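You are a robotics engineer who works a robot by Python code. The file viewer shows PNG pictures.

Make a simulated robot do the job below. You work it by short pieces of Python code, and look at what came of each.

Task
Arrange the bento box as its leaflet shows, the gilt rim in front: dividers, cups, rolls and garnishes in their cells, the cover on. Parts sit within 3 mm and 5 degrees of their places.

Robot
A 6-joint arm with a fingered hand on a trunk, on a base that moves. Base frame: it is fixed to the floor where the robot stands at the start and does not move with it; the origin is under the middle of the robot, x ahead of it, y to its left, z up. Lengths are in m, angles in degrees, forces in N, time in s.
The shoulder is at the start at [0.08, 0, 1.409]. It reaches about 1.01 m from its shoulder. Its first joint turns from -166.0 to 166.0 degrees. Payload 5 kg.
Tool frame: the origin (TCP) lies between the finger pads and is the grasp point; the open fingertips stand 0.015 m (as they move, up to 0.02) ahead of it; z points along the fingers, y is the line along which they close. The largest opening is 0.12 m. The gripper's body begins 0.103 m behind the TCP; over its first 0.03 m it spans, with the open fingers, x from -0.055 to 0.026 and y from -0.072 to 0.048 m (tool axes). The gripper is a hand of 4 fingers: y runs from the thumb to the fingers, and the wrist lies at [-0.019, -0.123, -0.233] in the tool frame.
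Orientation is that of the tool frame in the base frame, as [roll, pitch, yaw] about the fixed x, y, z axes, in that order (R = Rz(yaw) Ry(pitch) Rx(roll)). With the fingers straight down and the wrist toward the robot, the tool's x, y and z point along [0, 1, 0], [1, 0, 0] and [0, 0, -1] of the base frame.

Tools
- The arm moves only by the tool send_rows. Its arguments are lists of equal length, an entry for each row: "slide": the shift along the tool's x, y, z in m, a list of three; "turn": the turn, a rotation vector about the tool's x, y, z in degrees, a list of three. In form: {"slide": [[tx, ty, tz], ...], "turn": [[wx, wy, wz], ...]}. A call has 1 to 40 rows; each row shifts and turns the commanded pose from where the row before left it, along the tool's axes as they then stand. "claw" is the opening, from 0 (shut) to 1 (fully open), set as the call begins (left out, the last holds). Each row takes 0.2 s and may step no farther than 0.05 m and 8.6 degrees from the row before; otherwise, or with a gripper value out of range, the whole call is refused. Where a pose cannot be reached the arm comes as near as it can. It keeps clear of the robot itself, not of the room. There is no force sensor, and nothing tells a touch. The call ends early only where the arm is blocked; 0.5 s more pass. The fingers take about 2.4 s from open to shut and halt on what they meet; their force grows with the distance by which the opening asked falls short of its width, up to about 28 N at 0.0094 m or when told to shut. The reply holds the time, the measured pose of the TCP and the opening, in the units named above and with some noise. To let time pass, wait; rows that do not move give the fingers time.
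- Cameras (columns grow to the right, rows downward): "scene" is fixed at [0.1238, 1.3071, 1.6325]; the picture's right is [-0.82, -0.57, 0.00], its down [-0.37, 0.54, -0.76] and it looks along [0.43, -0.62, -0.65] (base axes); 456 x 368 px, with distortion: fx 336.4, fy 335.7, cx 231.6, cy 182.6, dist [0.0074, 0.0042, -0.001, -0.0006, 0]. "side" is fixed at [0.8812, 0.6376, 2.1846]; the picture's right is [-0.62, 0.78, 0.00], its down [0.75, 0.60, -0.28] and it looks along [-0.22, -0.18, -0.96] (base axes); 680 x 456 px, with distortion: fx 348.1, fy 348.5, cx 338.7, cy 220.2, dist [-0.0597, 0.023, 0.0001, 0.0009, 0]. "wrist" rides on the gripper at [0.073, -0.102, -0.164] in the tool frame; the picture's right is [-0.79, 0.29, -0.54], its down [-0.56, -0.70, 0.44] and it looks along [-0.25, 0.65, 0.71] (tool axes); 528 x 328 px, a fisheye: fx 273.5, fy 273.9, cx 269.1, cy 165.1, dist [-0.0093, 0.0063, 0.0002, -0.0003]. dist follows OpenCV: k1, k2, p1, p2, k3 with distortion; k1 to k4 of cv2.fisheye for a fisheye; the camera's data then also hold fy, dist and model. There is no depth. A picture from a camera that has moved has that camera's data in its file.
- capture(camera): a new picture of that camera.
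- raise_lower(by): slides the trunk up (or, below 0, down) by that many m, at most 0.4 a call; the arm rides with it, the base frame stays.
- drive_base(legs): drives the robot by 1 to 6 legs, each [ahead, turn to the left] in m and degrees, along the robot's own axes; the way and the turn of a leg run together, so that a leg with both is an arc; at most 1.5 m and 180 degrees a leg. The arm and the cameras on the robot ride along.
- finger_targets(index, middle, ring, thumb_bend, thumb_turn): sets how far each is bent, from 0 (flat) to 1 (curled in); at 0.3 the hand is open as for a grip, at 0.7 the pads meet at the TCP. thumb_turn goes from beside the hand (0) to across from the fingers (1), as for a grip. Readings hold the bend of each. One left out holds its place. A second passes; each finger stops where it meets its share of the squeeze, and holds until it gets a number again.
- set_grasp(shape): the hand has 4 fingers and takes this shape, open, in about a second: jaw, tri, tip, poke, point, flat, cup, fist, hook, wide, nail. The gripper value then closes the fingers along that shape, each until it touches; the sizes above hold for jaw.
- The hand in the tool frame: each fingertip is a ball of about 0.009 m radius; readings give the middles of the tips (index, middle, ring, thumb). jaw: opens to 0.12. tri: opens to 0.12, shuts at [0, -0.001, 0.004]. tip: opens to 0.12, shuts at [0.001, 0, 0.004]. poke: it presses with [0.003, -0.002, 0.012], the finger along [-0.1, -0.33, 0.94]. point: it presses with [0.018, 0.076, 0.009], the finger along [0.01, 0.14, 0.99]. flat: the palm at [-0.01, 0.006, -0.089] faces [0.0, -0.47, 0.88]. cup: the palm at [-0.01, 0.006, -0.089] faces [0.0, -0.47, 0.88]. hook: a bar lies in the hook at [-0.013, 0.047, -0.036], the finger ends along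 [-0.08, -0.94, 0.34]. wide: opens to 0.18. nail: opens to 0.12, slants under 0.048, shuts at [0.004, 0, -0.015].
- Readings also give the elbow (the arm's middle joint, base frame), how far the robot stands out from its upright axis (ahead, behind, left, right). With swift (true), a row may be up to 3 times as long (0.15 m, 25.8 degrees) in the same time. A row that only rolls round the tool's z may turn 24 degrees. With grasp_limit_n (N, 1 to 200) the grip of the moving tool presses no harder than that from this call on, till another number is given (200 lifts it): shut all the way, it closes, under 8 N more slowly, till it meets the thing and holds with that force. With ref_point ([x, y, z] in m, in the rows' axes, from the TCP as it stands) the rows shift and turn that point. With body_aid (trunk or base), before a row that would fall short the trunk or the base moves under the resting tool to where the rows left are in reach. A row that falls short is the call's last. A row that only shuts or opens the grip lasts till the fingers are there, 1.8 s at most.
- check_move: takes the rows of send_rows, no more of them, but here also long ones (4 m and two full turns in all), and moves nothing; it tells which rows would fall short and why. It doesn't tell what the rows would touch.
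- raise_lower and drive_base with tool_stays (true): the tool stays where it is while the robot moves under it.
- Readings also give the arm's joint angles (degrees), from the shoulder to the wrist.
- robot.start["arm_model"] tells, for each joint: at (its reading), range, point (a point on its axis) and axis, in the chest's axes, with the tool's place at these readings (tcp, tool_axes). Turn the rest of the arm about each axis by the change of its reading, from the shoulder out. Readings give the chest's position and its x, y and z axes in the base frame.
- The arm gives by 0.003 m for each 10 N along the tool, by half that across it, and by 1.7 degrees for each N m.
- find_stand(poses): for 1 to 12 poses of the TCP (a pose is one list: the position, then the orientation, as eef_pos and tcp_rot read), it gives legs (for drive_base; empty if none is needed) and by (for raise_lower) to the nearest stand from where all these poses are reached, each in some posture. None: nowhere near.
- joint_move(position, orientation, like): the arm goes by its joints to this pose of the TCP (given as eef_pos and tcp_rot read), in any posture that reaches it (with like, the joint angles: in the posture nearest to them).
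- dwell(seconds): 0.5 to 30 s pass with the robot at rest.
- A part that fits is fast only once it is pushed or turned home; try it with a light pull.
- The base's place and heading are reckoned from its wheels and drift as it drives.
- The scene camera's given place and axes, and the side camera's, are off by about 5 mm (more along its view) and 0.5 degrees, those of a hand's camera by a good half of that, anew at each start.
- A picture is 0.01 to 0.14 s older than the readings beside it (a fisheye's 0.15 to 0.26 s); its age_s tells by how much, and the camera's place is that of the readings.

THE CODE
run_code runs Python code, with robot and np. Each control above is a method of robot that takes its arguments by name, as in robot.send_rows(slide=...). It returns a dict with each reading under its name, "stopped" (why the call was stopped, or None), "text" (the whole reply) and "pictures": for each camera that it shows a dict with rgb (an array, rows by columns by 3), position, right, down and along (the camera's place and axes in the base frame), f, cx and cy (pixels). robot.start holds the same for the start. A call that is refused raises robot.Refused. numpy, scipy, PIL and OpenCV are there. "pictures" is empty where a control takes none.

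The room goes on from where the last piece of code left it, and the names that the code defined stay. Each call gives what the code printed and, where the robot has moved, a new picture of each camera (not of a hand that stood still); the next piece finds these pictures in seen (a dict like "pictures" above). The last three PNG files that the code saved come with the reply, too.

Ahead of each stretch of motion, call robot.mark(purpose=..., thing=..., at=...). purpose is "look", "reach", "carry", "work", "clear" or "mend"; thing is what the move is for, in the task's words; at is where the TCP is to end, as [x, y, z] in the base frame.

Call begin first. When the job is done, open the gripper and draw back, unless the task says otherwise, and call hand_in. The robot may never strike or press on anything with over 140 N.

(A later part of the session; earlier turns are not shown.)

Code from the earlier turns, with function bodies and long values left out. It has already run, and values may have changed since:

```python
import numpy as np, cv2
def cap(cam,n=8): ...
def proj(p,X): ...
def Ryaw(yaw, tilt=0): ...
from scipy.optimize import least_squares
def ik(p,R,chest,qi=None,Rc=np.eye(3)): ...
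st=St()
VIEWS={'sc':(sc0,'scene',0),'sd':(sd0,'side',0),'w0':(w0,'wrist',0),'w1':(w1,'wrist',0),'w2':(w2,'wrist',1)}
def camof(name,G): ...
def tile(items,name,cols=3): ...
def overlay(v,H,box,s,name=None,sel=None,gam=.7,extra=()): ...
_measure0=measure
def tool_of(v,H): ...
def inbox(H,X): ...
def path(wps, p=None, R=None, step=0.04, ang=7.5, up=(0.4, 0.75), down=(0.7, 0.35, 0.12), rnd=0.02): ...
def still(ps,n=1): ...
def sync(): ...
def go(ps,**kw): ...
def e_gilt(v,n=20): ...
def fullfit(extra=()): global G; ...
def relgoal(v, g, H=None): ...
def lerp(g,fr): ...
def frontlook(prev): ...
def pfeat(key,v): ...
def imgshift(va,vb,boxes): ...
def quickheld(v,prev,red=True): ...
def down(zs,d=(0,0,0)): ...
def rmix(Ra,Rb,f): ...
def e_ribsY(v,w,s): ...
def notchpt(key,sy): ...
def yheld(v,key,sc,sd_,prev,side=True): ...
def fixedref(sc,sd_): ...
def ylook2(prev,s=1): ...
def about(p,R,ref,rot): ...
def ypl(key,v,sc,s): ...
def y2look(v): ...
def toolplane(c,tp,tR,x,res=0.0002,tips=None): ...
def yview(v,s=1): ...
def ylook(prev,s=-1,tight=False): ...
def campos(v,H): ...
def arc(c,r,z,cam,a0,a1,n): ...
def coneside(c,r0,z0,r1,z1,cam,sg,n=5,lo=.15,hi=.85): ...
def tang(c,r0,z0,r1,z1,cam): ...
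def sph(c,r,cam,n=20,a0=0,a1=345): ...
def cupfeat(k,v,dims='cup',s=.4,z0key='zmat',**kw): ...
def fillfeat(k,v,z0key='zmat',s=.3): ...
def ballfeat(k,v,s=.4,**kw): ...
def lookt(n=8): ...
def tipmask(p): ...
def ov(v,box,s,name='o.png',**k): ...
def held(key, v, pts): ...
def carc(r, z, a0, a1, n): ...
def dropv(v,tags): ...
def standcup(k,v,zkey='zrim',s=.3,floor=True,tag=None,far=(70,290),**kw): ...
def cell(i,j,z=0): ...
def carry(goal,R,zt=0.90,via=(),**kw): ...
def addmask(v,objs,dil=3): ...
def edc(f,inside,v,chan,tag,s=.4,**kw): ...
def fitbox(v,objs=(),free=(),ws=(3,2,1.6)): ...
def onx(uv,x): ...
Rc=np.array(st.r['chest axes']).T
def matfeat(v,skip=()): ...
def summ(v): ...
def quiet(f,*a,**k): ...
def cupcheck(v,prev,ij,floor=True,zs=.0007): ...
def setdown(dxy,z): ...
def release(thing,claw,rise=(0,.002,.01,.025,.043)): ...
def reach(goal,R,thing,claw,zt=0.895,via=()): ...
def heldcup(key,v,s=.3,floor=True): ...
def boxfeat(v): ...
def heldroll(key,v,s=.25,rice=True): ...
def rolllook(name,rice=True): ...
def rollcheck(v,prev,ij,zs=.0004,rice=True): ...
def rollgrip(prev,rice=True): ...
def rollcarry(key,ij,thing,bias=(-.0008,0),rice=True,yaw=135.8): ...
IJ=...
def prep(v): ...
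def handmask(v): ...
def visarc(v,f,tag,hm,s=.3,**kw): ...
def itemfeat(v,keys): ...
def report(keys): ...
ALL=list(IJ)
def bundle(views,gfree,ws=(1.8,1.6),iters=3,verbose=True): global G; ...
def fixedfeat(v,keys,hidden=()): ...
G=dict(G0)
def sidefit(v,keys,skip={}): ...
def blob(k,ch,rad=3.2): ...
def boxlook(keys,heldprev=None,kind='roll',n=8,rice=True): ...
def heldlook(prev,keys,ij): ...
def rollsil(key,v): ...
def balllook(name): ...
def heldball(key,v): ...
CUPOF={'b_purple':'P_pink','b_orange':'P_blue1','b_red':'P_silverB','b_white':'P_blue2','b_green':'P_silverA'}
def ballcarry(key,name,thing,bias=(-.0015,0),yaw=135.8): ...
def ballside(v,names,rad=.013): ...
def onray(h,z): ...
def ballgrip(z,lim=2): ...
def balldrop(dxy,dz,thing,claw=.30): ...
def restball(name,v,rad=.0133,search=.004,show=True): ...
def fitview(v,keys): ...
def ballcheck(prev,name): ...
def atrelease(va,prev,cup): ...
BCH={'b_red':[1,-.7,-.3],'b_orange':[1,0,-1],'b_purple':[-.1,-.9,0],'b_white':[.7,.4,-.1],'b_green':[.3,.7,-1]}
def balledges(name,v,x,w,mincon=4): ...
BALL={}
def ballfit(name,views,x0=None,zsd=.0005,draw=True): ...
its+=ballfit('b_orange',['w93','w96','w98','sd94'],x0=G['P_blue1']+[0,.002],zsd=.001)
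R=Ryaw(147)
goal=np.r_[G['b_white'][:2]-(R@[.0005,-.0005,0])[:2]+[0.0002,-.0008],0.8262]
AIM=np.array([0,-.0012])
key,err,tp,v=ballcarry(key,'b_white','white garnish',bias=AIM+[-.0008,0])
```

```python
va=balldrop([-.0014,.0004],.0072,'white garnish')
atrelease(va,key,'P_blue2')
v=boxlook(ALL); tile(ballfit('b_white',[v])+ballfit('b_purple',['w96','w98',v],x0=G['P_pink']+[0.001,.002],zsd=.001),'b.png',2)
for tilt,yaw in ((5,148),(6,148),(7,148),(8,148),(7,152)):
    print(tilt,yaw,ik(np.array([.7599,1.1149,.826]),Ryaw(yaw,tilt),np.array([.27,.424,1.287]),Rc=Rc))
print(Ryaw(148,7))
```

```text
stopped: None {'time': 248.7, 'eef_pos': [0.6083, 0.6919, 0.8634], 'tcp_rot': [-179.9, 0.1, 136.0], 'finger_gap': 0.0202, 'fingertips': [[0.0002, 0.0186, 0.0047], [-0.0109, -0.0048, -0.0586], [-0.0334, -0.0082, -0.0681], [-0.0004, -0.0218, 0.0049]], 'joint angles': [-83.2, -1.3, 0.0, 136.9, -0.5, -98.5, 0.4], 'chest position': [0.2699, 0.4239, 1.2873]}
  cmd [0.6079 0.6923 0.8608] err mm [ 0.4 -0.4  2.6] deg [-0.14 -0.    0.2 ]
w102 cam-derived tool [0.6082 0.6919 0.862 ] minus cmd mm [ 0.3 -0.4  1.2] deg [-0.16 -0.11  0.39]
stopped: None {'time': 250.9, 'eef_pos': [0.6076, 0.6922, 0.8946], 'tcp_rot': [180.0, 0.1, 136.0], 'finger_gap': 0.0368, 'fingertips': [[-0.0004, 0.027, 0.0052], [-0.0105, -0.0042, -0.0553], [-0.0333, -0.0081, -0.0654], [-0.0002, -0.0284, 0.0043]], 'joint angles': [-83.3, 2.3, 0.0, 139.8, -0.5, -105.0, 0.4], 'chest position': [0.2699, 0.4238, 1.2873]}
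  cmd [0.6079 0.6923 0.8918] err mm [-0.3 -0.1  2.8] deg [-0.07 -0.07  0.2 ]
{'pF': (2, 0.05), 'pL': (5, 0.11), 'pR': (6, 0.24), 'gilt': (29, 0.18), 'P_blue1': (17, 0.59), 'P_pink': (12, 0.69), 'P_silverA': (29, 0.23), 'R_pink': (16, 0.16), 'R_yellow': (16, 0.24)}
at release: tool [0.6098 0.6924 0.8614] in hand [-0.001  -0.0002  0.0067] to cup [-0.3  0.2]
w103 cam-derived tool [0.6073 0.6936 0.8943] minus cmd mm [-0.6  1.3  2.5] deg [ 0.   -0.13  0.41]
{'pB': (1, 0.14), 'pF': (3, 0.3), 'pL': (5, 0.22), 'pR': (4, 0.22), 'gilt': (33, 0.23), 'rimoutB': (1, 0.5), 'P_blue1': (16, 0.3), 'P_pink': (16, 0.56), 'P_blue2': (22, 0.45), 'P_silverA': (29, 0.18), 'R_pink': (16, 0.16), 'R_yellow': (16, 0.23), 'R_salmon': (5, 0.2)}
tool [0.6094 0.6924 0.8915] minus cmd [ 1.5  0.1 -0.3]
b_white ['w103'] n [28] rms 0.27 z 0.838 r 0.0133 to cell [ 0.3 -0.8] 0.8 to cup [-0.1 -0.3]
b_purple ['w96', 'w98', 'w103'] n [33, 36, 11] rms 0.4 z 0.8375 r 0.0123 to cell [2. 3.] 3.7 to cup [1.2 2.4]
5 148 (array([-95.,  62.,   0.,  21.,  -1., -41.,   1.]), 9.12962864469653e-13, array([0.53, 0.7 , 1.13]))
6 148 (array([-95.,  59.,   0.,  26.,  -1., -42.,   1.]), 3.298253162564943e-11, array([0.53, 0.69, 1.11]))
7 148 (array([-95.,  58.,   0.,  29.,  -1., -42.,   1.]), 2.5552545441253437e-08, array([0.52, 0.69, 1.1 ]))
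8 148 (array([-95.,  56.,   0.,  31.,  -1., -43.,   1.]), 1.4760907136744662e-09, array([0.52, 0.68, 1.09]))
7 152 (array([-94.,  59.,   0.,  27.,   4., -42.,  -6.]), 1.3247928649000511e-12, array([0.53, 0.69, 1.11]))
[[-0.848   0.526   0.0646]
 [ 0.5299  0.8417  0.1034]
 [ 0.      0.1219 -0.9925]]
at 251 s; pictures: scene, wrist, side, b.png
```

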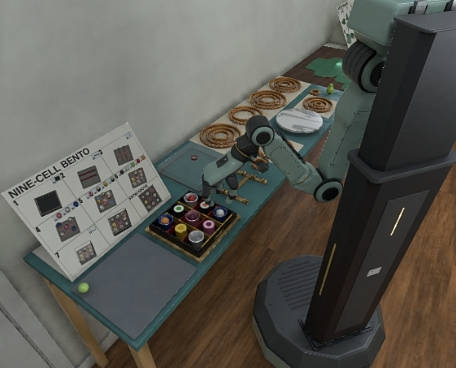

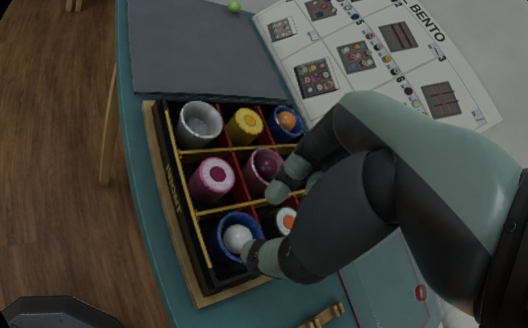

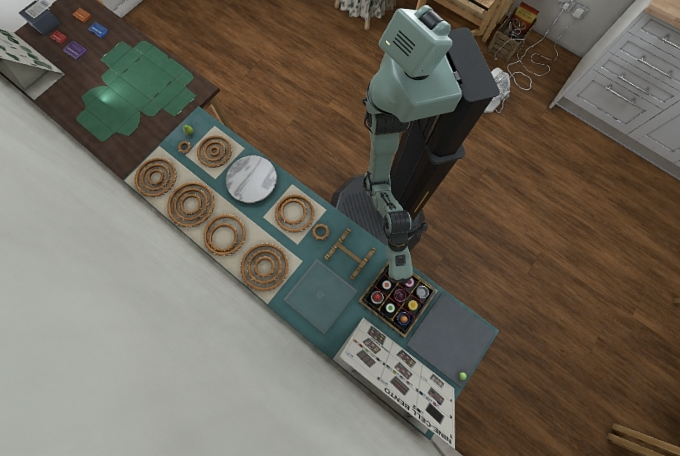

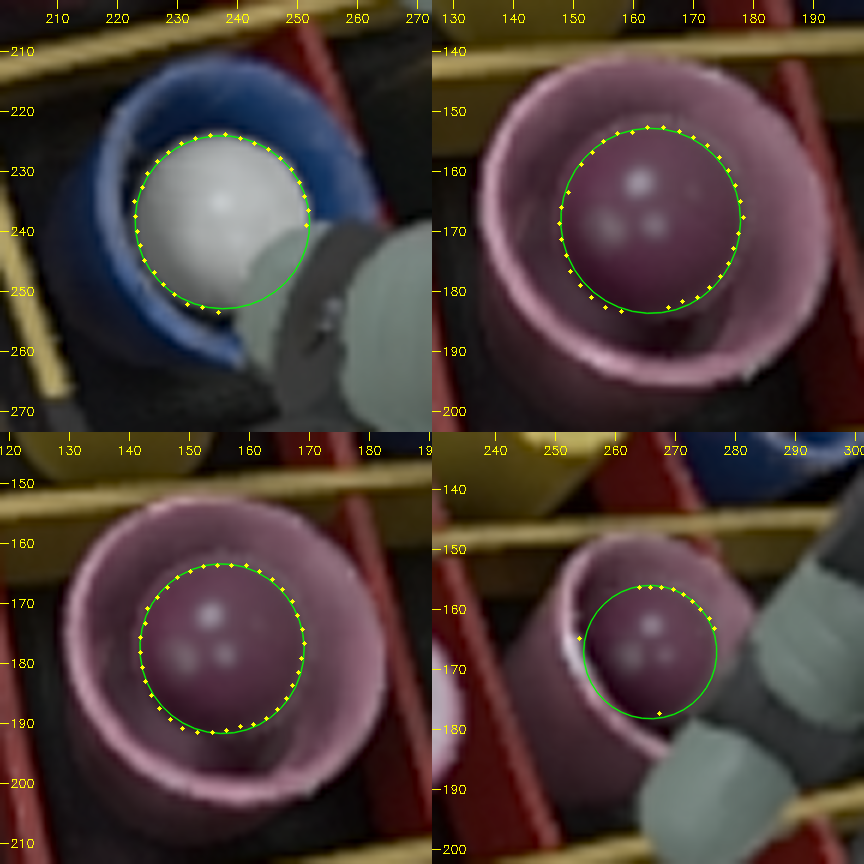

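```python
R=Ryaw(148,6); goal=np.r_[G['b_green'][:2],.819]-R@np.array([.0003,-.0005,.0068])+[.0008,-.001,.0008]
robot.mark(purpose='reach',thing='green garnish',at=[float(x) for x in goal])
pre=goal+np.array([-.002,-.003,.055])
ps=path([(pre,R),(goal,R)],step=.04,rnd=.022,up=(.4,.75),down=(.7,.5,.33,.18,.07))
print(len(ps),np.array([p for p,_ in ps])[[2,4,6,8]])
go(ps,claw=.35)
key=balllook('b_green'); print('at z .007',onray(G[key],.007),'at .005',onray(G[key],.005))
```

```text
17 [[0.6361 0.7705 0.8899]
 [0.6624 0.8432 0.8881]
 [0.6886 0.9159 0.8864]
 [0.7148 0.9886 0.8846]]
stopped: None {'time': 254.7, 'eef_pos': [0.7604, 1.1155, 0.8282], 'tcp_rot': [173.9, 0.0, 148.2], 'finger_gap': 0.0416, 'fingertips': [[0.0019, 0.0309, 0.005], [-0.0105, -0.0042, -0.0553], [-0.0333, -0.0081, -0.0654], [0.0005, -0.0308, 0.0034]], 'joint angles': [-95.3, 59.1, 0.0, 26.5, -0.5, -42.5, 0.8], 'chest position': [0.27, 0.4241, 1.2872]}
  cmd [0.7608 1.1135 0.8266] err mm [-0.4  2.   1.6] deg [ 0.08 -0.05  0.2 ]
w104 cam-derived tool [0.7616 1.1144 0.8277] minus cmd mm [0.7 0.9 1.1] deg [-0.02 -0.09  0.3 ]
[0.7626 1.1152 0.8285] expected [ 0.0021 -0.0026  0.0087]
resid [('c104', 28, 0.23)]
c104 [ 0.001  -0.0053  0.0051] sd [0.0003 0.0004 0.0006]
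at z .007 [ 0.0002 -0.0042  0.007 ] at .005 [ 0.0011 -0.0053  0.005 ]
at 255 s; pictures: scene, wrist, side, o1.png
```

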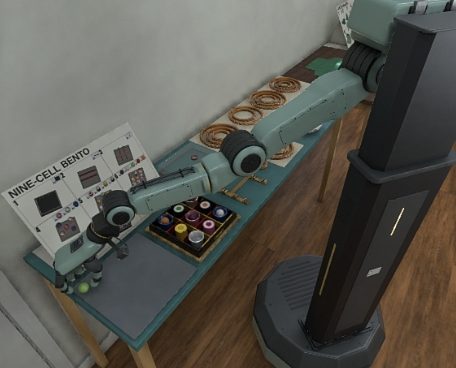

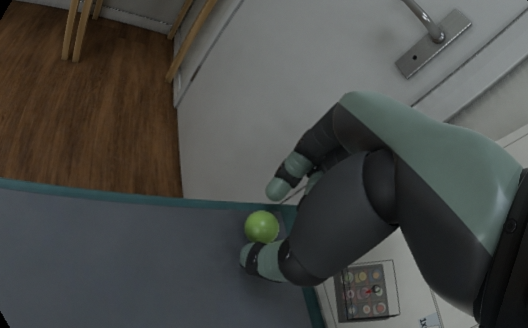

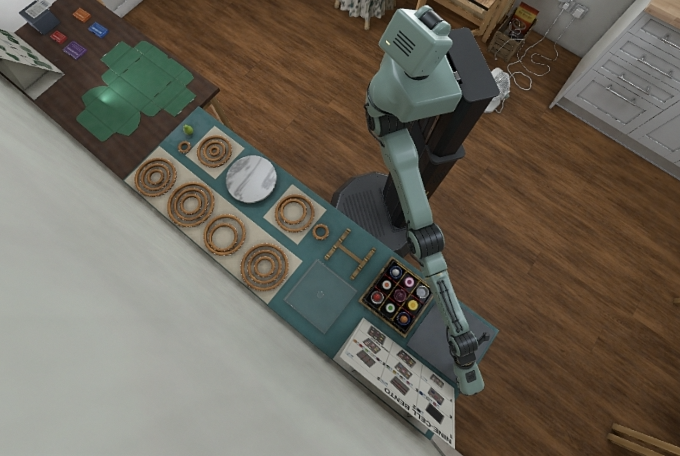

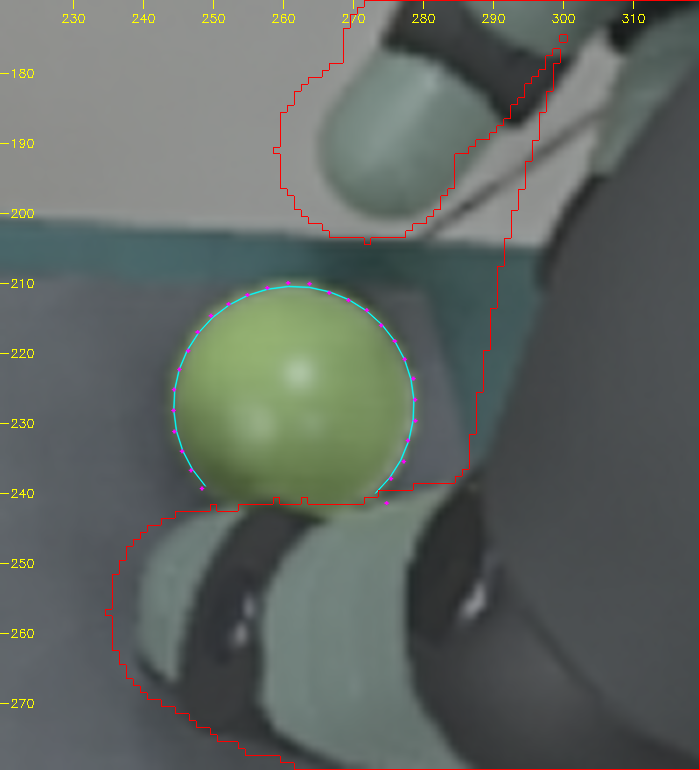

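```python
go([(st.p+st.R@np.array([-.0004,-.0022,.002]),st.R)])
key=ballgrip(.0068)
assert .017<st.r['finger_gap']<.024 and abs(G[key][0])<.003
AIM=np.array([0,-.0008])
key,err,tp,v=ballcarry(key,'b_green','green garnish',bias=AIM+[-.0015,0])
```

```text
stopped: None {'time': 255.4, 'eef_pos': [0.7596, 1.1112, 0.8264], 'tcp_rot': [173.9, 0.0, 148.2], 'finger_gap': 0.0416, 'fingertips': [[0.0019, 0.0309, 0.005], [-0.0105, -0.0042, -0.0553], [-0.0333, -0.0081, -0.0654], [0.0005, -0.0308, 0.0034]], 'joint angles': [-95.3, 57.9, 0.0, 28.7, -0.6, -43.6, 0.9], 'chest position': [0.27, 0.424, 1.2873]}
  cmd [0.7601 1.1116 0.8244] err mm [-0.5 -0.4  2. ] deg [ 0.08 -0.05  0.2 ]
stopped: None {'time': 257.0, 'eef_pos': [0.7595, 1.1113, 0.8262], 'tcp_rot': [173.9, 0.0, 148.2], 'finger_gap': 0.0217, 'fingertips': [[0.0005, 0.0228, 0.0052], [-0.0111, -0.0047, -0.0589], [-0.0335, -0.0088, -0.0681], [-0.0005, -0.0191, 0.0043]], 'joint angles': [-95.3, 57.9, 0.0, 28.6, -0.6, -43.5, 0.9], 'chest position': [0.2699, 0.424, 1.2873]}
  cmd [0.7601 1.1116 0.8244] err mm [-0.6 -0.3  1.8] deg [ 0.08 -0.05  0.2 ]
w105 cam-derived tool [0.7577 1.1118 0.8248] minus cmd mm [-2.4  0.2  0.4] deg [-0.04  0.01  0.28]
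resid [('c105', 21, 0.19)]
c105 [0.0002 0.0028 0.0068] sd [0.0001 0.0001 0.0001]
tips mid [0.     0.0019 0.0047] dist 0.04192159348116433
16
[[0.7601 1.1116 0.8331]
 [0.7601 1.1116 0.8506]
 [0.7592 1.1099 0.8766]
 [0.747  1.0864 0.8856]
 [0.6344 0.8697 0.8907]
 [0.6183 0.8388 0.8914]
 [0.6084 0.8197 0.889 ]
 [0.6053 0.8137 0.8802]
 [0.6052 0.8136 0.8715]
 [0.6052 0.8136 0.868 ]]
stopped: None {'time': 260.6, 'eef_pos': [0.6042, 0.8128, 0.8672], 'tcp_rot': [180.0, 0.2, 136.2], 'finger_gap': 0.0214, 'fingertips': [[0.0005, 0.0228, 0.0052], [-0.0106, -0.0041, -0.0595], [-0.0335, -0.0088, -0.0681], [-0.0005, -0.0191, 0.0043]], 'joint angles': [-95.7, 11.0, 0.0, 122.3, -8.0, -97.0, 9.5], 'chest position': [0.2698, 0.4239, 1.2873]}
  cmd [0.6052 0.8136 0.868 ] err mm [-1.  -0.8 -0.8] deg [-0.14 -0.14  0.4 ]
w106 cam-derived tool [0.6057 0.8129 0.8665] minus cmd mm [ 0.5 -0.7 -1.5] deg [-0.01  0.01  0.43]
{'pF': (1, 0.01), 'pL': (2, 0.09), 'pR': (14, 0.14), 'gilt': (18, 0.23), 'boardL': (7, 0.22), 'rimoutB': (3, 1.21), 'P_pink': (8, 0.24), 'P_silverB': (29, 0.18), 'R_pink': (16, 0.14), 'R_salmon': (6, 0.11)}
tool [0.6066 0.8129 0.8679] minus cmd [ 1.3 -0.7 -0.1]
resid [('c106', 23, 0.35)]
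c106 [0.0003 0.0027 0.0067] sd [0.0001 0.0001 0.0001]
ball [0.6082 0.8151 0.8611] err to aim mm [-0.3 -0.6] to cup [-0.3 -1.3] tool z 0.8679
at 261 s; pictures: scene, wrist, side, o1.png, o.png
```

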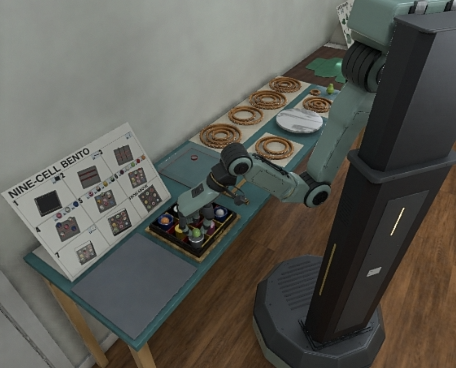

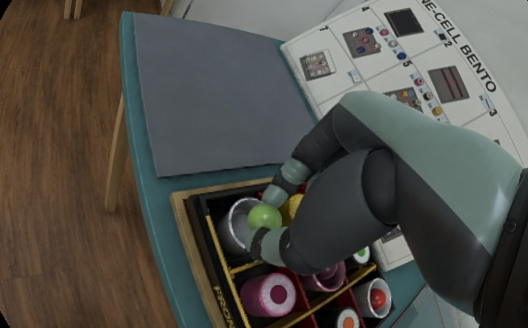

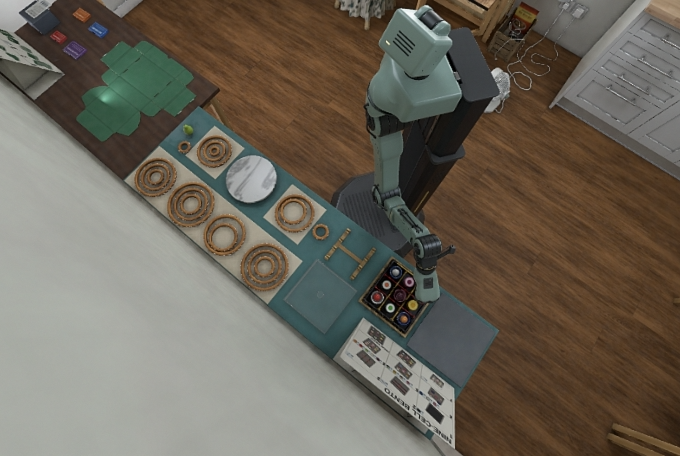

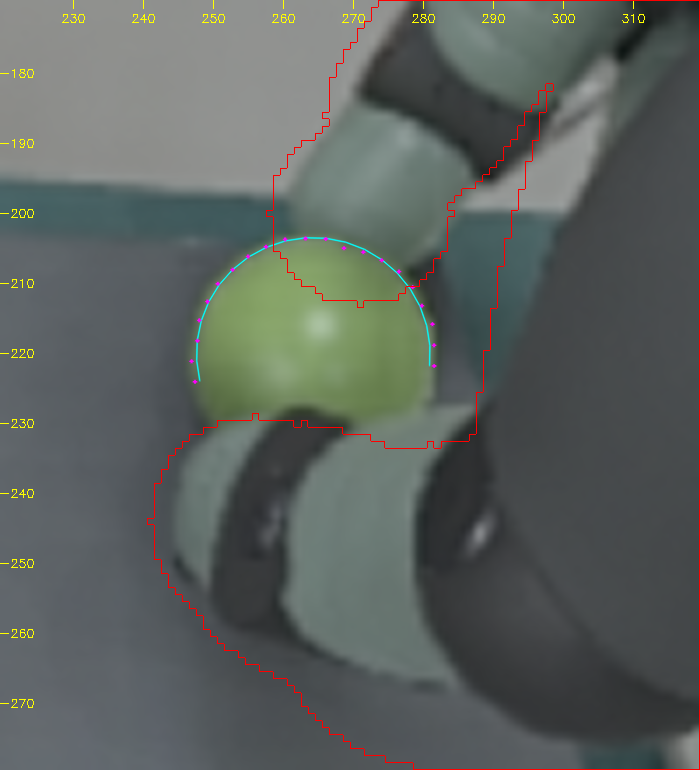

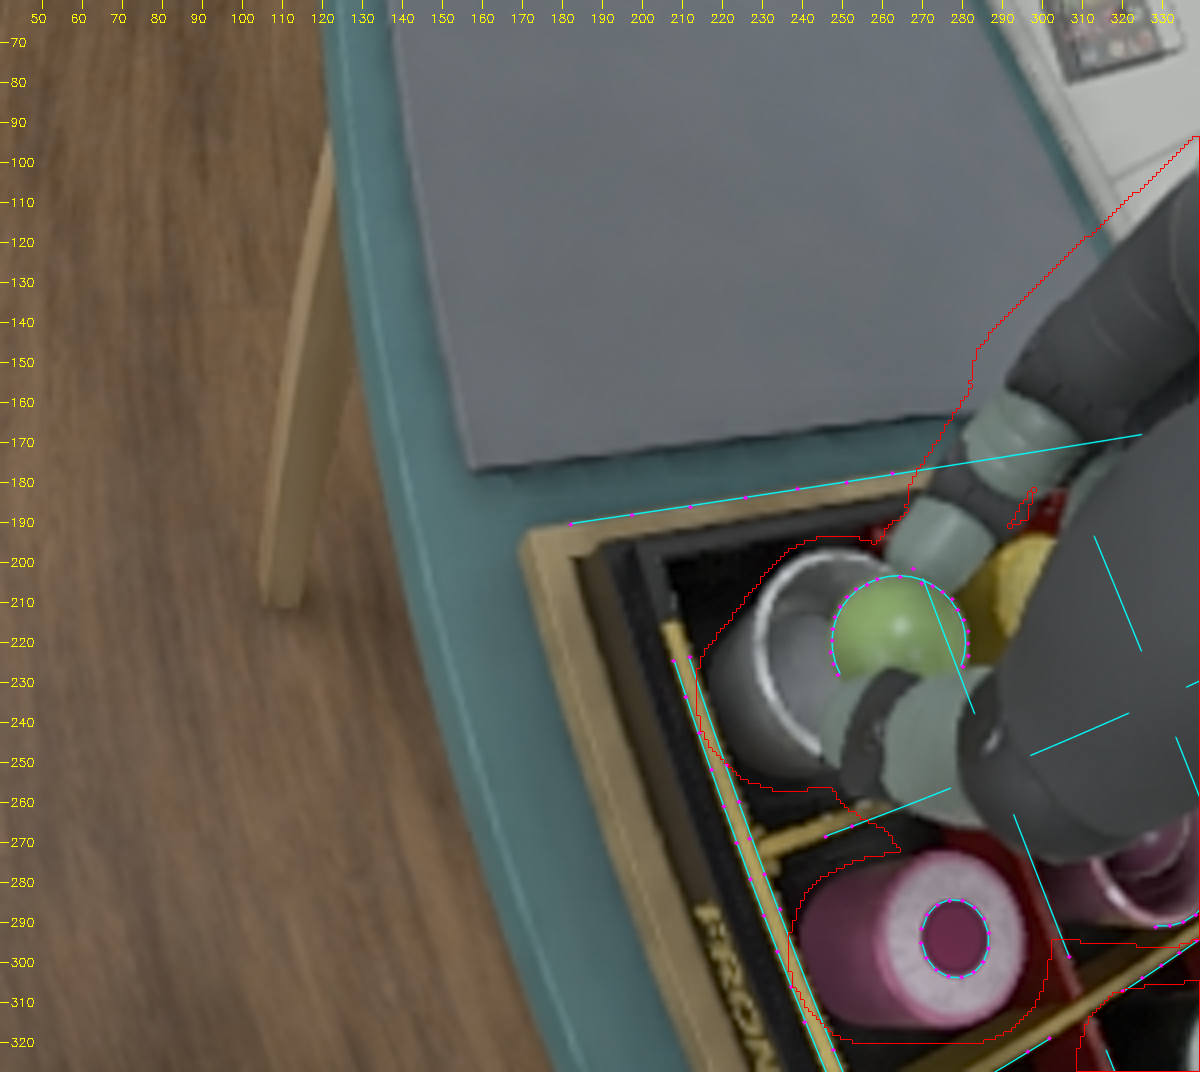

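```python
va=balldrop([.0012,.002],.0058,'green garnish')
atrelease(va,key,'P_silverA')
v=boxlook(ALL); tile(ballfit('b_green',[v])+ballfit('b_red',['w98','w106',v],zsd=.001),'b.png',2)
VIEWS['sd108']=(cap('side',24),'side',0)
for k in ('b_red','b_orange','b_white'): ballfit(k,['sd108'])
```

```text
stopped: None {'time': 261.6, 'eef_pos': [0.6062, 0.8145, 0.8626], 'tcp_rot': [180.0, 0.2, 136.2], 'finger_gap': 0.0191, 'fingertips': [[0.0005, 0.0228, 0.0052], [-0.0108, -0.0045, -0.0595], [-0.033, -0.0086, -0.0682], [0.0011, -0.0196, 0.0043]], 'joint angles': [-95.7, 10.8, 0.0, 121.4, -8.0, -95.9, 9.7], 'chest position': [0.2699, 0.4239, 1.2873]}
  cmd [0.6064 0.8156 0.8622] err mm [-0.2 -1.1  0.4] deg [-0.14 -0.14  0.4 ]
w107 cam-derived tool [0.6063 0.8152 0.8601] minus cmd mm [-0.2 -0.4 -2.1] deg [-0.02 -0.13  0.37]
stopped: None {'time': 264.0, 'eef_pos': [0.6074, 0.8164, 0.8936], 'tcp_rot': [179.9, 0.2, 136.2], 'finger_gap': 0.0365, 'fingertips': [[0.0003, 0.0269, 0.0048], [-0.0105, -0.0038, -0.0557], [-0.0329, -0.0089, -0.0657], [0.0003, -0.0291, 0.0029]], 'joint angles': [-95.7, 14.0, 0.0, 123.6, -8.2, -101.1, 9.0], 'chest position': [0.2699, 0.424, 1.2873]}
  cmd [0.6064 0.8156 0.8932] err mm [1.  0.8 0.4] deg [-0.07 -0.21  0.4 ]
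{'pF': (1, 0.02), 'pL': (2, 0.06), 'pR': (12, 0.16), 'gilt': (18, 0.35), 'boardL': (7, 0.17), 'rimoutB': (3, 0.47), 'P_pink': (9, 0.24), 'P_silverB': (29, 0.18), 'R_pink': (16, 0.17), 'R_salmon': (5, 0.04)}
at release: tool [0.6083 0.8149 0.8604] in hand [0.0006 0.0023 0.0067] to cup [0.9 0.6]
w108 cam-derived tool [0.6073 0.8163 0.8941] minus cmd mm [0.9 0.7 0.9] deg [-0.05 -0.03  0.37]
{'pF': (2, 0.13), 'pL': (3, 0.17), 'pR': (12, 0.12), 'gilt': (15, 0.18), 'boardL': (8, 0.21), 'rimoutB': (5, 0.46), 'P_pink': (7, 0.26), 'P_silverA': (22, 0.19), 'P_silverB': (26, 0.24), 'R_pink': (16, 0.14), 'R_yellow': (5, 0.21), 'R_salmon': (3, 0.07)}
tool [0.6081 0.8159 0.891 ] minus cmd [ 1.6  0.2 -2.2]
b_green ['w108'] n [25] rms 0.34 z 0.838 r 0.013 to cell [-1.3 -1. ] 1.6 to cup [-1.1 -0.7]
b_red ['w98', 'w106', 'w108'] n [30, 21, 21] rms 0.36 z 0.8375 r 0.0127 to cell [-1.8 -1.3] 2.2 to cup [ 0.1 -0.6]
b_red ['sd108'] n [36] rms 0.13 z 0.838 r 0.0121 to cell [-2.5 -1.6] 3.0 to cup [-0.6 -1. ]
b_orange ['sd108'] n [36] rms 0.11 z 0.838 r 0.0122 to cell [-0.2  2.6] 2.6 to cup [-0.2  2.9]
b_white ['sd108'] n [36] rms 0.12 z 0.838 r 0.0128 to cell [ 0.7 -0.6] 0.9 to cup [ 0.3 -0.1]
at 264 s; pictures: scene, wrist, side, b.png
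```

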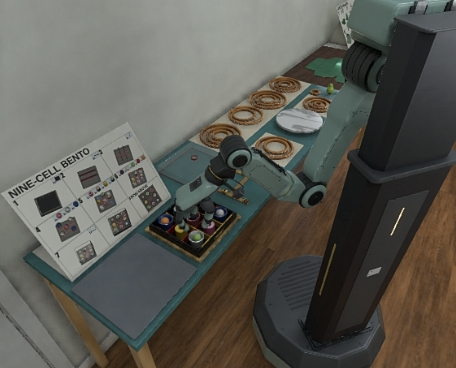

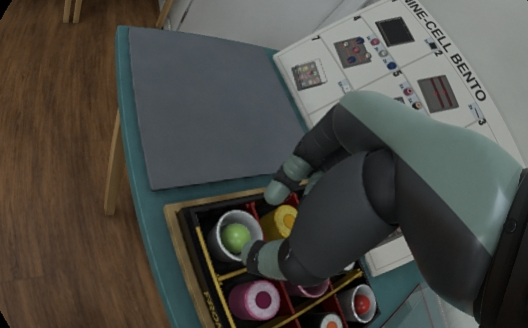

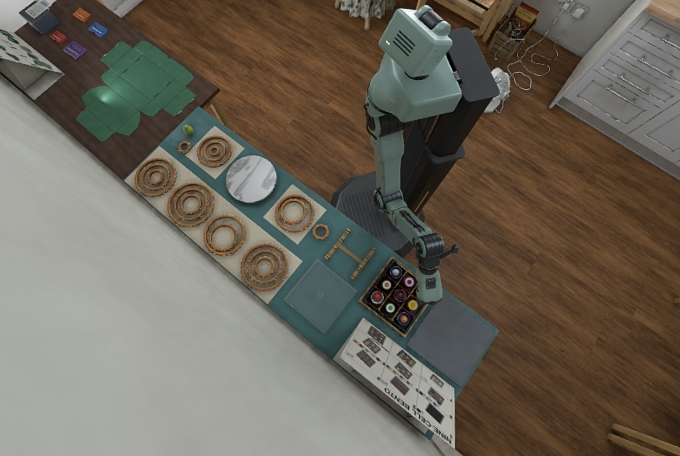

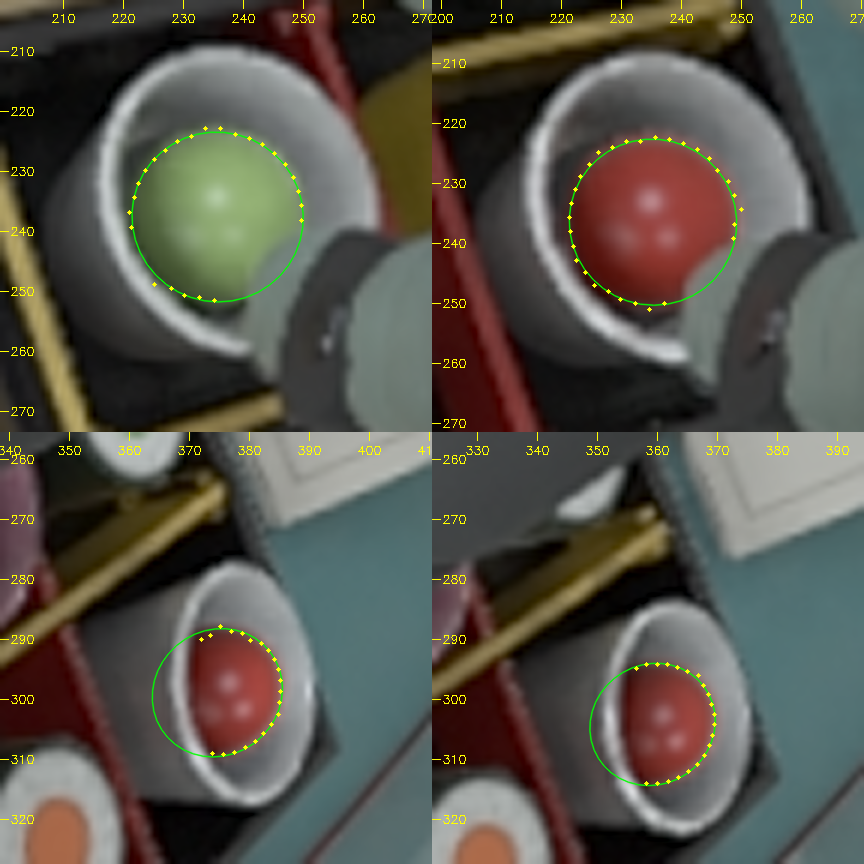

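```python
TIP=np.array([-.0002,.028,.005]); R=Ryaw(135.8)
BALL['b_orange']=np.r_[cell(1,1)[:2]+[.0004,.0026],.838,.013]; BALL['b_purple']=np.r_[cell(0,0)[:2]+[.0019,.0031],.838,.013]; BALL['b_red']=np.r_[cell(1,-1)[:2]+[-.0022,-.0015],.838,.013]
def btarget(name): cup=CUPOF[name]; return (G[cup]+cell(*IJ[cup])[:2])/2
def hover(name,thing,zt=.885):
    b=btarget(name)-BALL[name][:2]; start=BALL[name][:2]-b/2
    goal=np.r_[start-(R@TIP)[:2]+[-.0013,-.0003],.872]
    robot.mark(purpose='mend',thing=thing,at=[float(goal[0]),float(goal[1]),.864])
    wps=([(np.r_[st.p[:2],zt],R)] if st.p[2]<.87 else [])+[(np.r_[goal[:2],zt],R),(goal,R)]
    go(still(path(wps,step=.03,rnd=.012,up=(.2,.5,.8) if st.p[2]<.87 else (.4,.75),down=(.6,.3,.12))),grasp_limit_n=10)
    v=boxlook([k for k in ALL if k!=CUPOF[name]]); tp,tR=tool_of(v,G); t=tp+tR@TIP
    print('tip centre',t,'minus start mm',((t[:2]-start)*1000).round(1),'gap mm',((t[2]-.009-.851)*1000).round(1),'b',(b*1000).round(1))
    return v,t,start,b
v,t,start,b=hover('b_orange','orange garnish')
c=camof(v,G); ov(v,(200,140,330,270),7,extra=[sph(t,.009,c['position'],n=40,a1=360),sph(BALL['b_orange'][:3],.013,c['position'],n=40,a1=360)])
```

```text
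stopped: None {'time': 265.7, 'eef_pos': [0.7127, 0.8035, 0.8726], 'tcp_rot': [180.0, 0.2, 136.2], 'finger_gap': 0.0367, 'fingertips': [[0.0003, 0.0269, 0.0048], [-0.0105, -0.0038, -0.0557], [-0.0329, -0.0089, -0.0657], [0.0003, -0.0291, 0.0029]], 'joint angles': [-83.2, 18.2, 0.0, 112.4, -0.5, -93.6, 0.4], 'chest position': [0.27, 0.424, 1.2873]}
  cmd [0.7132 0.802  0.872 ] err mm [-0.5  1.5  0.6] deg [-0.14 -0.14  0.4 ]
w109 cam-derived tool [0.7114 0.8034 0.8702] minus cmd mm [-1.9  1.4 -1.8] deg [-0.1  -0.03  0.36]
{'pB': (5, 0.05), 'pF': (10, 0.03), 'pL': (13, 0.37), 'pR': (6, 0.14), 'gilt': (16, 0.13), 'boardL': (14, 0.23), 'rimoutB': (2, 0.17), 'P_pink': (22, 0.43), 'P_silverA': (26, 0.34), 'P_silverB': (6, 0.11), 'R_pink': (4, 0.35), 'R_yellow': (16, 0.2)}
tool [0.7141 0.8038 0.8726] minus cmd [0.8 1.8 0.6]
tip centre [0.7336 0.8239 0.8675] minus start mm [-0.6  1.6] gap mm 7.5 b [-0.5 -2.8]
at 266 s; pictures: scene, wrist, side, o.png
```

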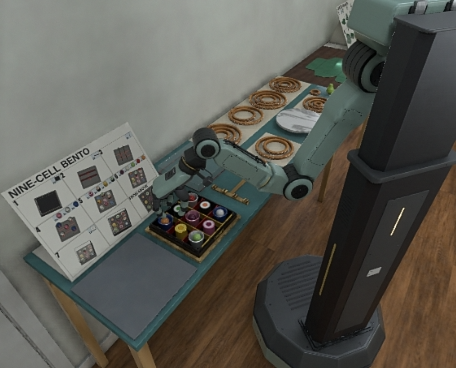

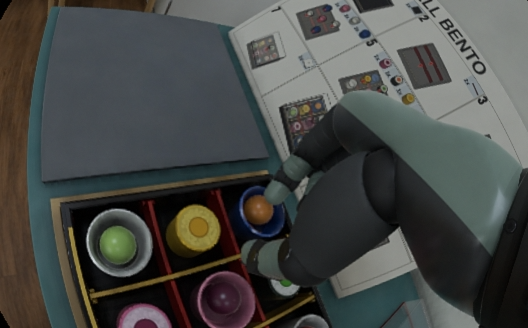

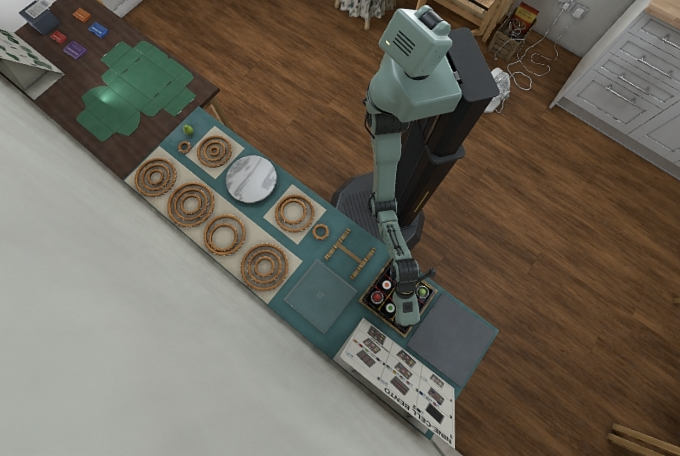

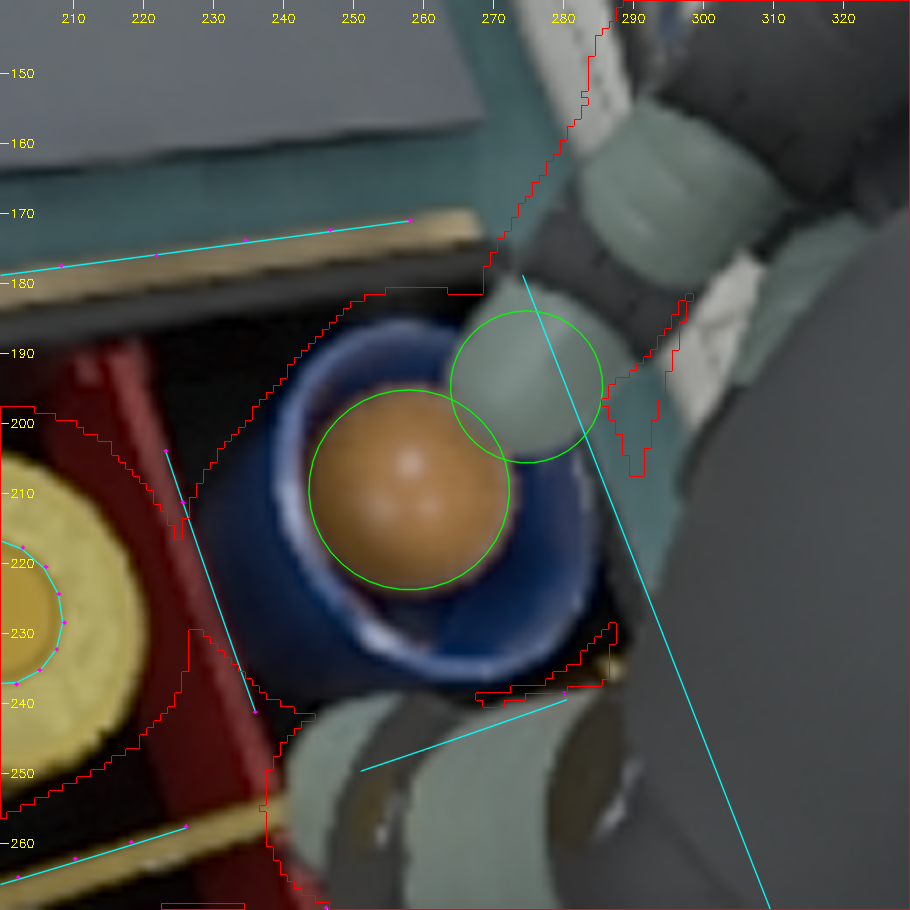

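```python
def roll(t,start,b,press=.0015,gain=2.):
    d=np.r_[start-t[:2],0]; dz=t[2]-.009-.851+press; s=np.r_[b*gain,0]
    ps=[(st.p+d*a+[0,0,-dz*z]+s*f,st.R) for a,z,f in ((.8,.45,0),(1,.83,0),(1,1,0),(1,1,.3),(1,1,.72),(1,1,1))]
    go(still(ps))
def rolled(name):
    v=boxlook([k for k in ALL if k!=CUPOF[name]]); tp,tR=tool_of(v,G); t=tp+tR@TIP; print('tip centre',t,'press mm',((.86-t[2])*1000).round(1))
    its=ballfit(name,[v],x0=(BALL[name][:2]+btarget(name))/2); print('tip-ball',((t[:2]-BALL[name][:2])*1000).round(1)); return v,t,its
its0=ballfit('b_orange',[v],x0=BALL['b_orange'][:2]); ballfit('b_green',[v]); its0+=ballfit('b_purple',[v],x0=BALL['b_purple'][:2]); BALL['b_purple'][:2]=(BALL['b_purple'][:2]+cell(0,0)[:2]+[.0019,.0031])/2
roll(t,start,b)
v,t,its=rolled('b_orange'); tile(its0+its,'b.png',3)
```

```text
b_orange ['w109'] n [19] rms 0.26 z 0.838 r 0.0132 to cell [0.9 2.6] 2.7 to cup [0.9 2.9]
b_green ['w109'] n [36] rms 0.22 z 0.838 r 0.0131 to cell [-1.2 -0.9] 1.5 to cup [-1.  -0.6]
b_purple ['w109'] n [32] rms 0.22 z 0.838 r 0.0126 to cell [1.6 3.5] 3.9 to cup [0.7 2.8]
stopped: None {'time': 267.2, 'eef_pos': [0.7113, 0.795, 0.8644], 'tcp_rot': [179.8, 0.1, 136.1], 'finger_gap': 0.0395, 'fingertips': [[0.0009, 0.0261, 0.0047], [-0.0105, -0.0038, -0.0557], [-0.0329, -0.0089, -0.0657], [0.0003, -0.0291, 0.0029]], 'joint angles': [-82.4, 16.8, 0.0, 113.1, 0.0, -92.7, -0.2], 'chest position': [0.2696, 0.4236, 1.2873]}
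  cmd [0.7129 0.7948 0.863 ] err mm [-1.6  0.2  1.4] deg [ 0.07 -0.21  0.3 ]
w110 cam-derived tool [0.7122 0.7958 0.8631] minus cmd mm [-0.7  1.   0.1] deg [ 0.11 -0.3   0.4 ]
{'pB': (4, 0.09), 'pF': (11, 0.05), 'pL': (18, 0.3), 'pR': (7, 0.08), 'gilt': (18, 0.12), 'boardL': (14, 0.24), 'rimoutB': (3, 0.23), 'P_pink': (24, 0.52), 'P_silverA': (25, 0.49), 'P_silverB': (8, 0.22), 'R_pink': (7, 0.3), 'R_yellow': (16, 0.2)}
tool [0.7144 0.7962 0.8645] minus cmd [1.4 1.4 1.5]
tip centre [0.7339 0.8163 0.8596] press mm 0.4
b_orange ['w110'] n [17] rms 0.31 z 0.838 r 0.0133 to cell [ 0.9 -0.6] 1.1 to cup [ 0.9 -0.3]
tip-ball [-0.5 -1.3]
at 267 s; pictures: scene, wrist, side, b.png
```

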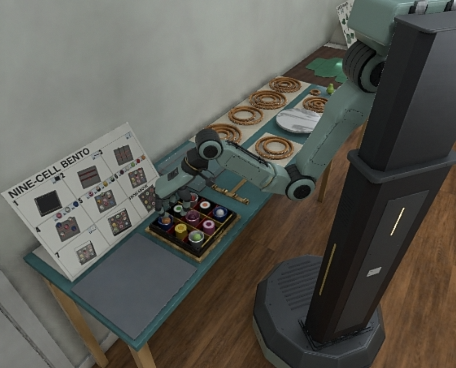

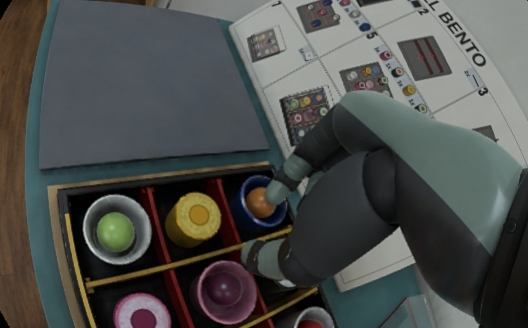

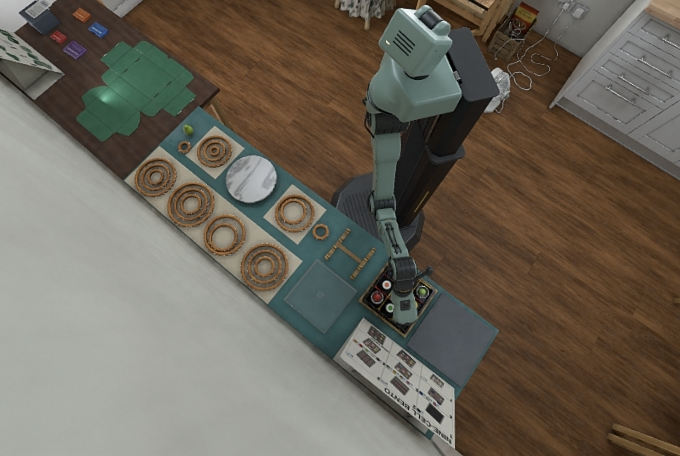

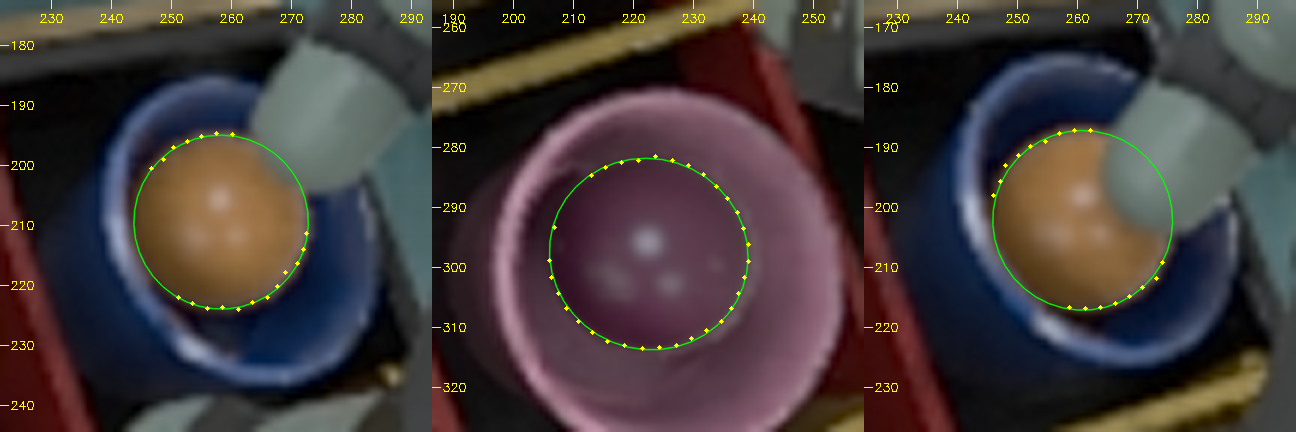

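```python
def hover(name,thing,zt=.879):
    b=btarget(name)-BALL[name][:2]; start=BALL[name][:2]-b/2
    goal=np.r_[start-(R@TIP)[:2]+[-.0013,-.0003],.872]
    robot.mark(purpose='mend',thing=thing,at=[float(goal[0]),float(goal[1]),.864])
    ps=down([-.002,-.0055])
    ps+=path([(np.r_[st.p[:2],zt],R),(np.r_[goal[:2],zt],R),(goal,R)],p=ps[-1][0],R=st.R,step=.028,rnd=.008,up=(.3,.7),down=(.6,.3,.12))
    print(np.array([p for p,_ in ps])); go(still(ps))
    v=boxlook([k for k in ALL if k!=CUPOF[name]]); tp,tR=tool_of(v,G); t=tp+tR@TIP
    print('tip centre',t,'minus start mm',((t[:2]-start)*1000).round(1),'gap mm',((t[2]-.009-.851)*1000).round(1),'b',(b*1000).round(1))
    return v,t,start,b
v,t,start,b=hover('b_purple','purple garnish')
keep=BALL['b_purple'].copy(); its0=ballfit('b_purple',[v],x0=keep[:2])+ballfit('b_orange',[v]); BALL['b_purple']=keep; tile(its0,'b.png',2)
```

```text
[[0.7129 0.7948 0.865 ]
 [0.7129 0.7948 0.8685]
 [0.7123 0.7943 0.875 ]
 [0.7026 0.7853 0.879 ]
 [0.6846 0.7686 0.879 ]
 [0.6665 0.7519 0.879 ]
 [0.6564 0.7425 0.878 ]
 [0.6533 0.7396 0.875 ]
 [0.6533 0.7396 0.872 ]]
stopped: None {'time': 269.3, 'eef_pos': [0.6549, 0.7375, 0.8709], 'tcp_rot': [179.9, 0.1, 136.1], 'finger_gap': 0.0369, 'fingertips': [[0.001, 0.0278, 0.0047], [-0.0105, -0.0038, -0.0557], [-0.0329, -0.0089, -0.0657], [0.0003, -0.0291, 0.0029]], 'joint angles': [-82.8, 7.7, 0.0, 127.7, -0.2, -98.3, 0.1], 'chest position': [0.2699, 0.4239, 1.2873]}
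  cmd [0.6533 0.7396 0.872 ] err mm [ 1.6 -2.1 -1.1] deg [ 0.   -0.14  0.3 ]
w111 cam-derived tool [0.654  0.7375 0.8702] minus cmd mm [ 0.7 -2.  -1.8] deg [ 0.04 -0.02  0.37]
{'pF': (4, 0.16), 'pL': (9, 0.14), 'pR': (8, 0.39), 'gilt': (38, 0.2), 'rimoutB': (1, 0.15), 'P_blue1': (17, 0.56), 'P_blue2': (22, 0.54), 'P_silverA': (29, 0.19), 'R_pink': (16, 0.17), 'R_yellow': (16, 0.23)}
tool [0.6563 0.7379 0.8722] minus cmd [ 3.  -1.6  0.2]
tip centre [0.6758 0.758  0.8672] minus start mm [ 1.6 -1.8] gap mm 7.2 b [-1.3 -3. ]
b_purple ['w111'] n [17] rms 0.23 z 0.838 r 0.012 to cell [1.5 3.2] 3.6 to cup [0.7 2.5]
b_orange ['w111'] n [11] rms 0.32 z 0.838 r 0.0135 to cell [-0.9  1.5] 1.8 to cup [-0.9  1.8]
at 269 s; pictures: scene, wrist, side, b.png
```

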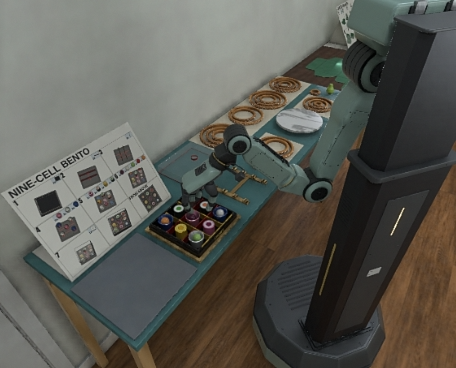

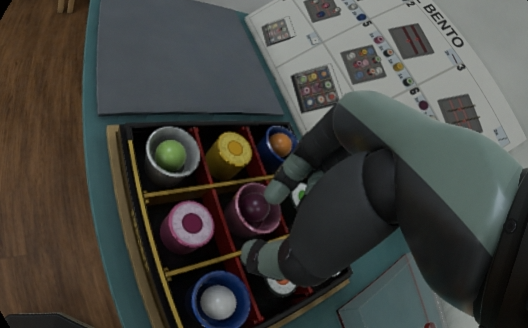

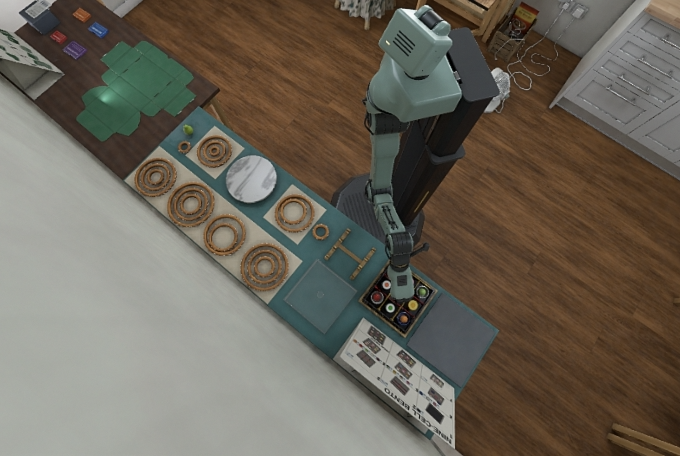

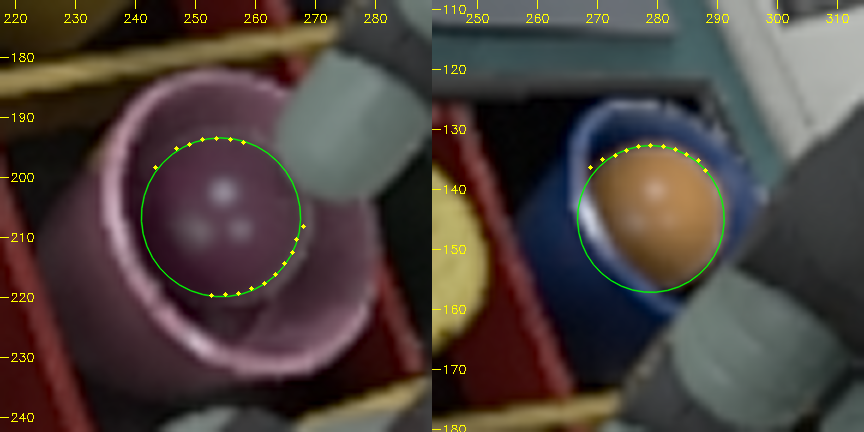

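```python
roll(t,start,b,press=.0015,gain=1.9)
v,t,its=rolled('b_purple')
VIEWS['sd112']=(cap('side',24),'side',0); its+=ballfit('b_orange',['sd112']); tile(its,'b.png',2)
```

```text
stopped: None {'time': 270.9, 'eef_pos': [0.6488, 0.7361, 0.8645], 'tcp_rot': [179.8, 0.1, 136.1], 'finger_gap': 0.0399, 'fingertips': [[-0.0004, 0.0274, 0.0046], [-0.0105, -0.0038, -0.0557], [-0.0329, -0.0089, -0.0657], [0.0003, -0.0291, 0.0029]], 'joint angles': [-83.2, 6.4, 0.0, 127.9, -0.5, -97.0, 0.4], 'chest position': [0.2697, 0.4238, 1.2873]}
  cmd [0.6492 0.7358 0.8633] err mm [-0.4  0.3  1.2] deg [ 0.07 -0.21  0.3 ]
w112 cam-derived tool [0.6485 0.7365 0.864 ] minus cmd mm [-0.7  0.8  0.7] deg [ 0.05 -0.25  0.45]
{'pB': (1, 0.13), 'pF': (3, 0.12), 'pL': (7, 0.18), 'pR': (10, 0.36), 'gilt': (38, 0.21), 'rimoutB': (2, 0.29), 'P_blue1': (13, 0.52), 'P_blue2': (23, 0.63), 'P_silverA': (29, 0.19), 'R_pink': (16, 0.19), 'R_yellow': (16, 0.18)}
tool [0.6507 0.7363 0.863 ] minus cmd [ 1.5  0.5 -0.3]
tip centre [0.6702 0.7563 0.8581] press mm 1.9
b_purple ['w112'] n [8] rms 0.21 z 0.838 r 0.0139 to cell [-1.4  0.9] 1.7 to cup [-2.3  0.2]
tip-ball [-0.2  0.4]
b_orange ['sd112'] n [36] rms 0.13 z 0.838 r 0.0124 to cell [-0.7  2.5] 2.6 to cup [-0.7  2.8]
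at 271 s; pictures: scene, wrist, side, b.png
```

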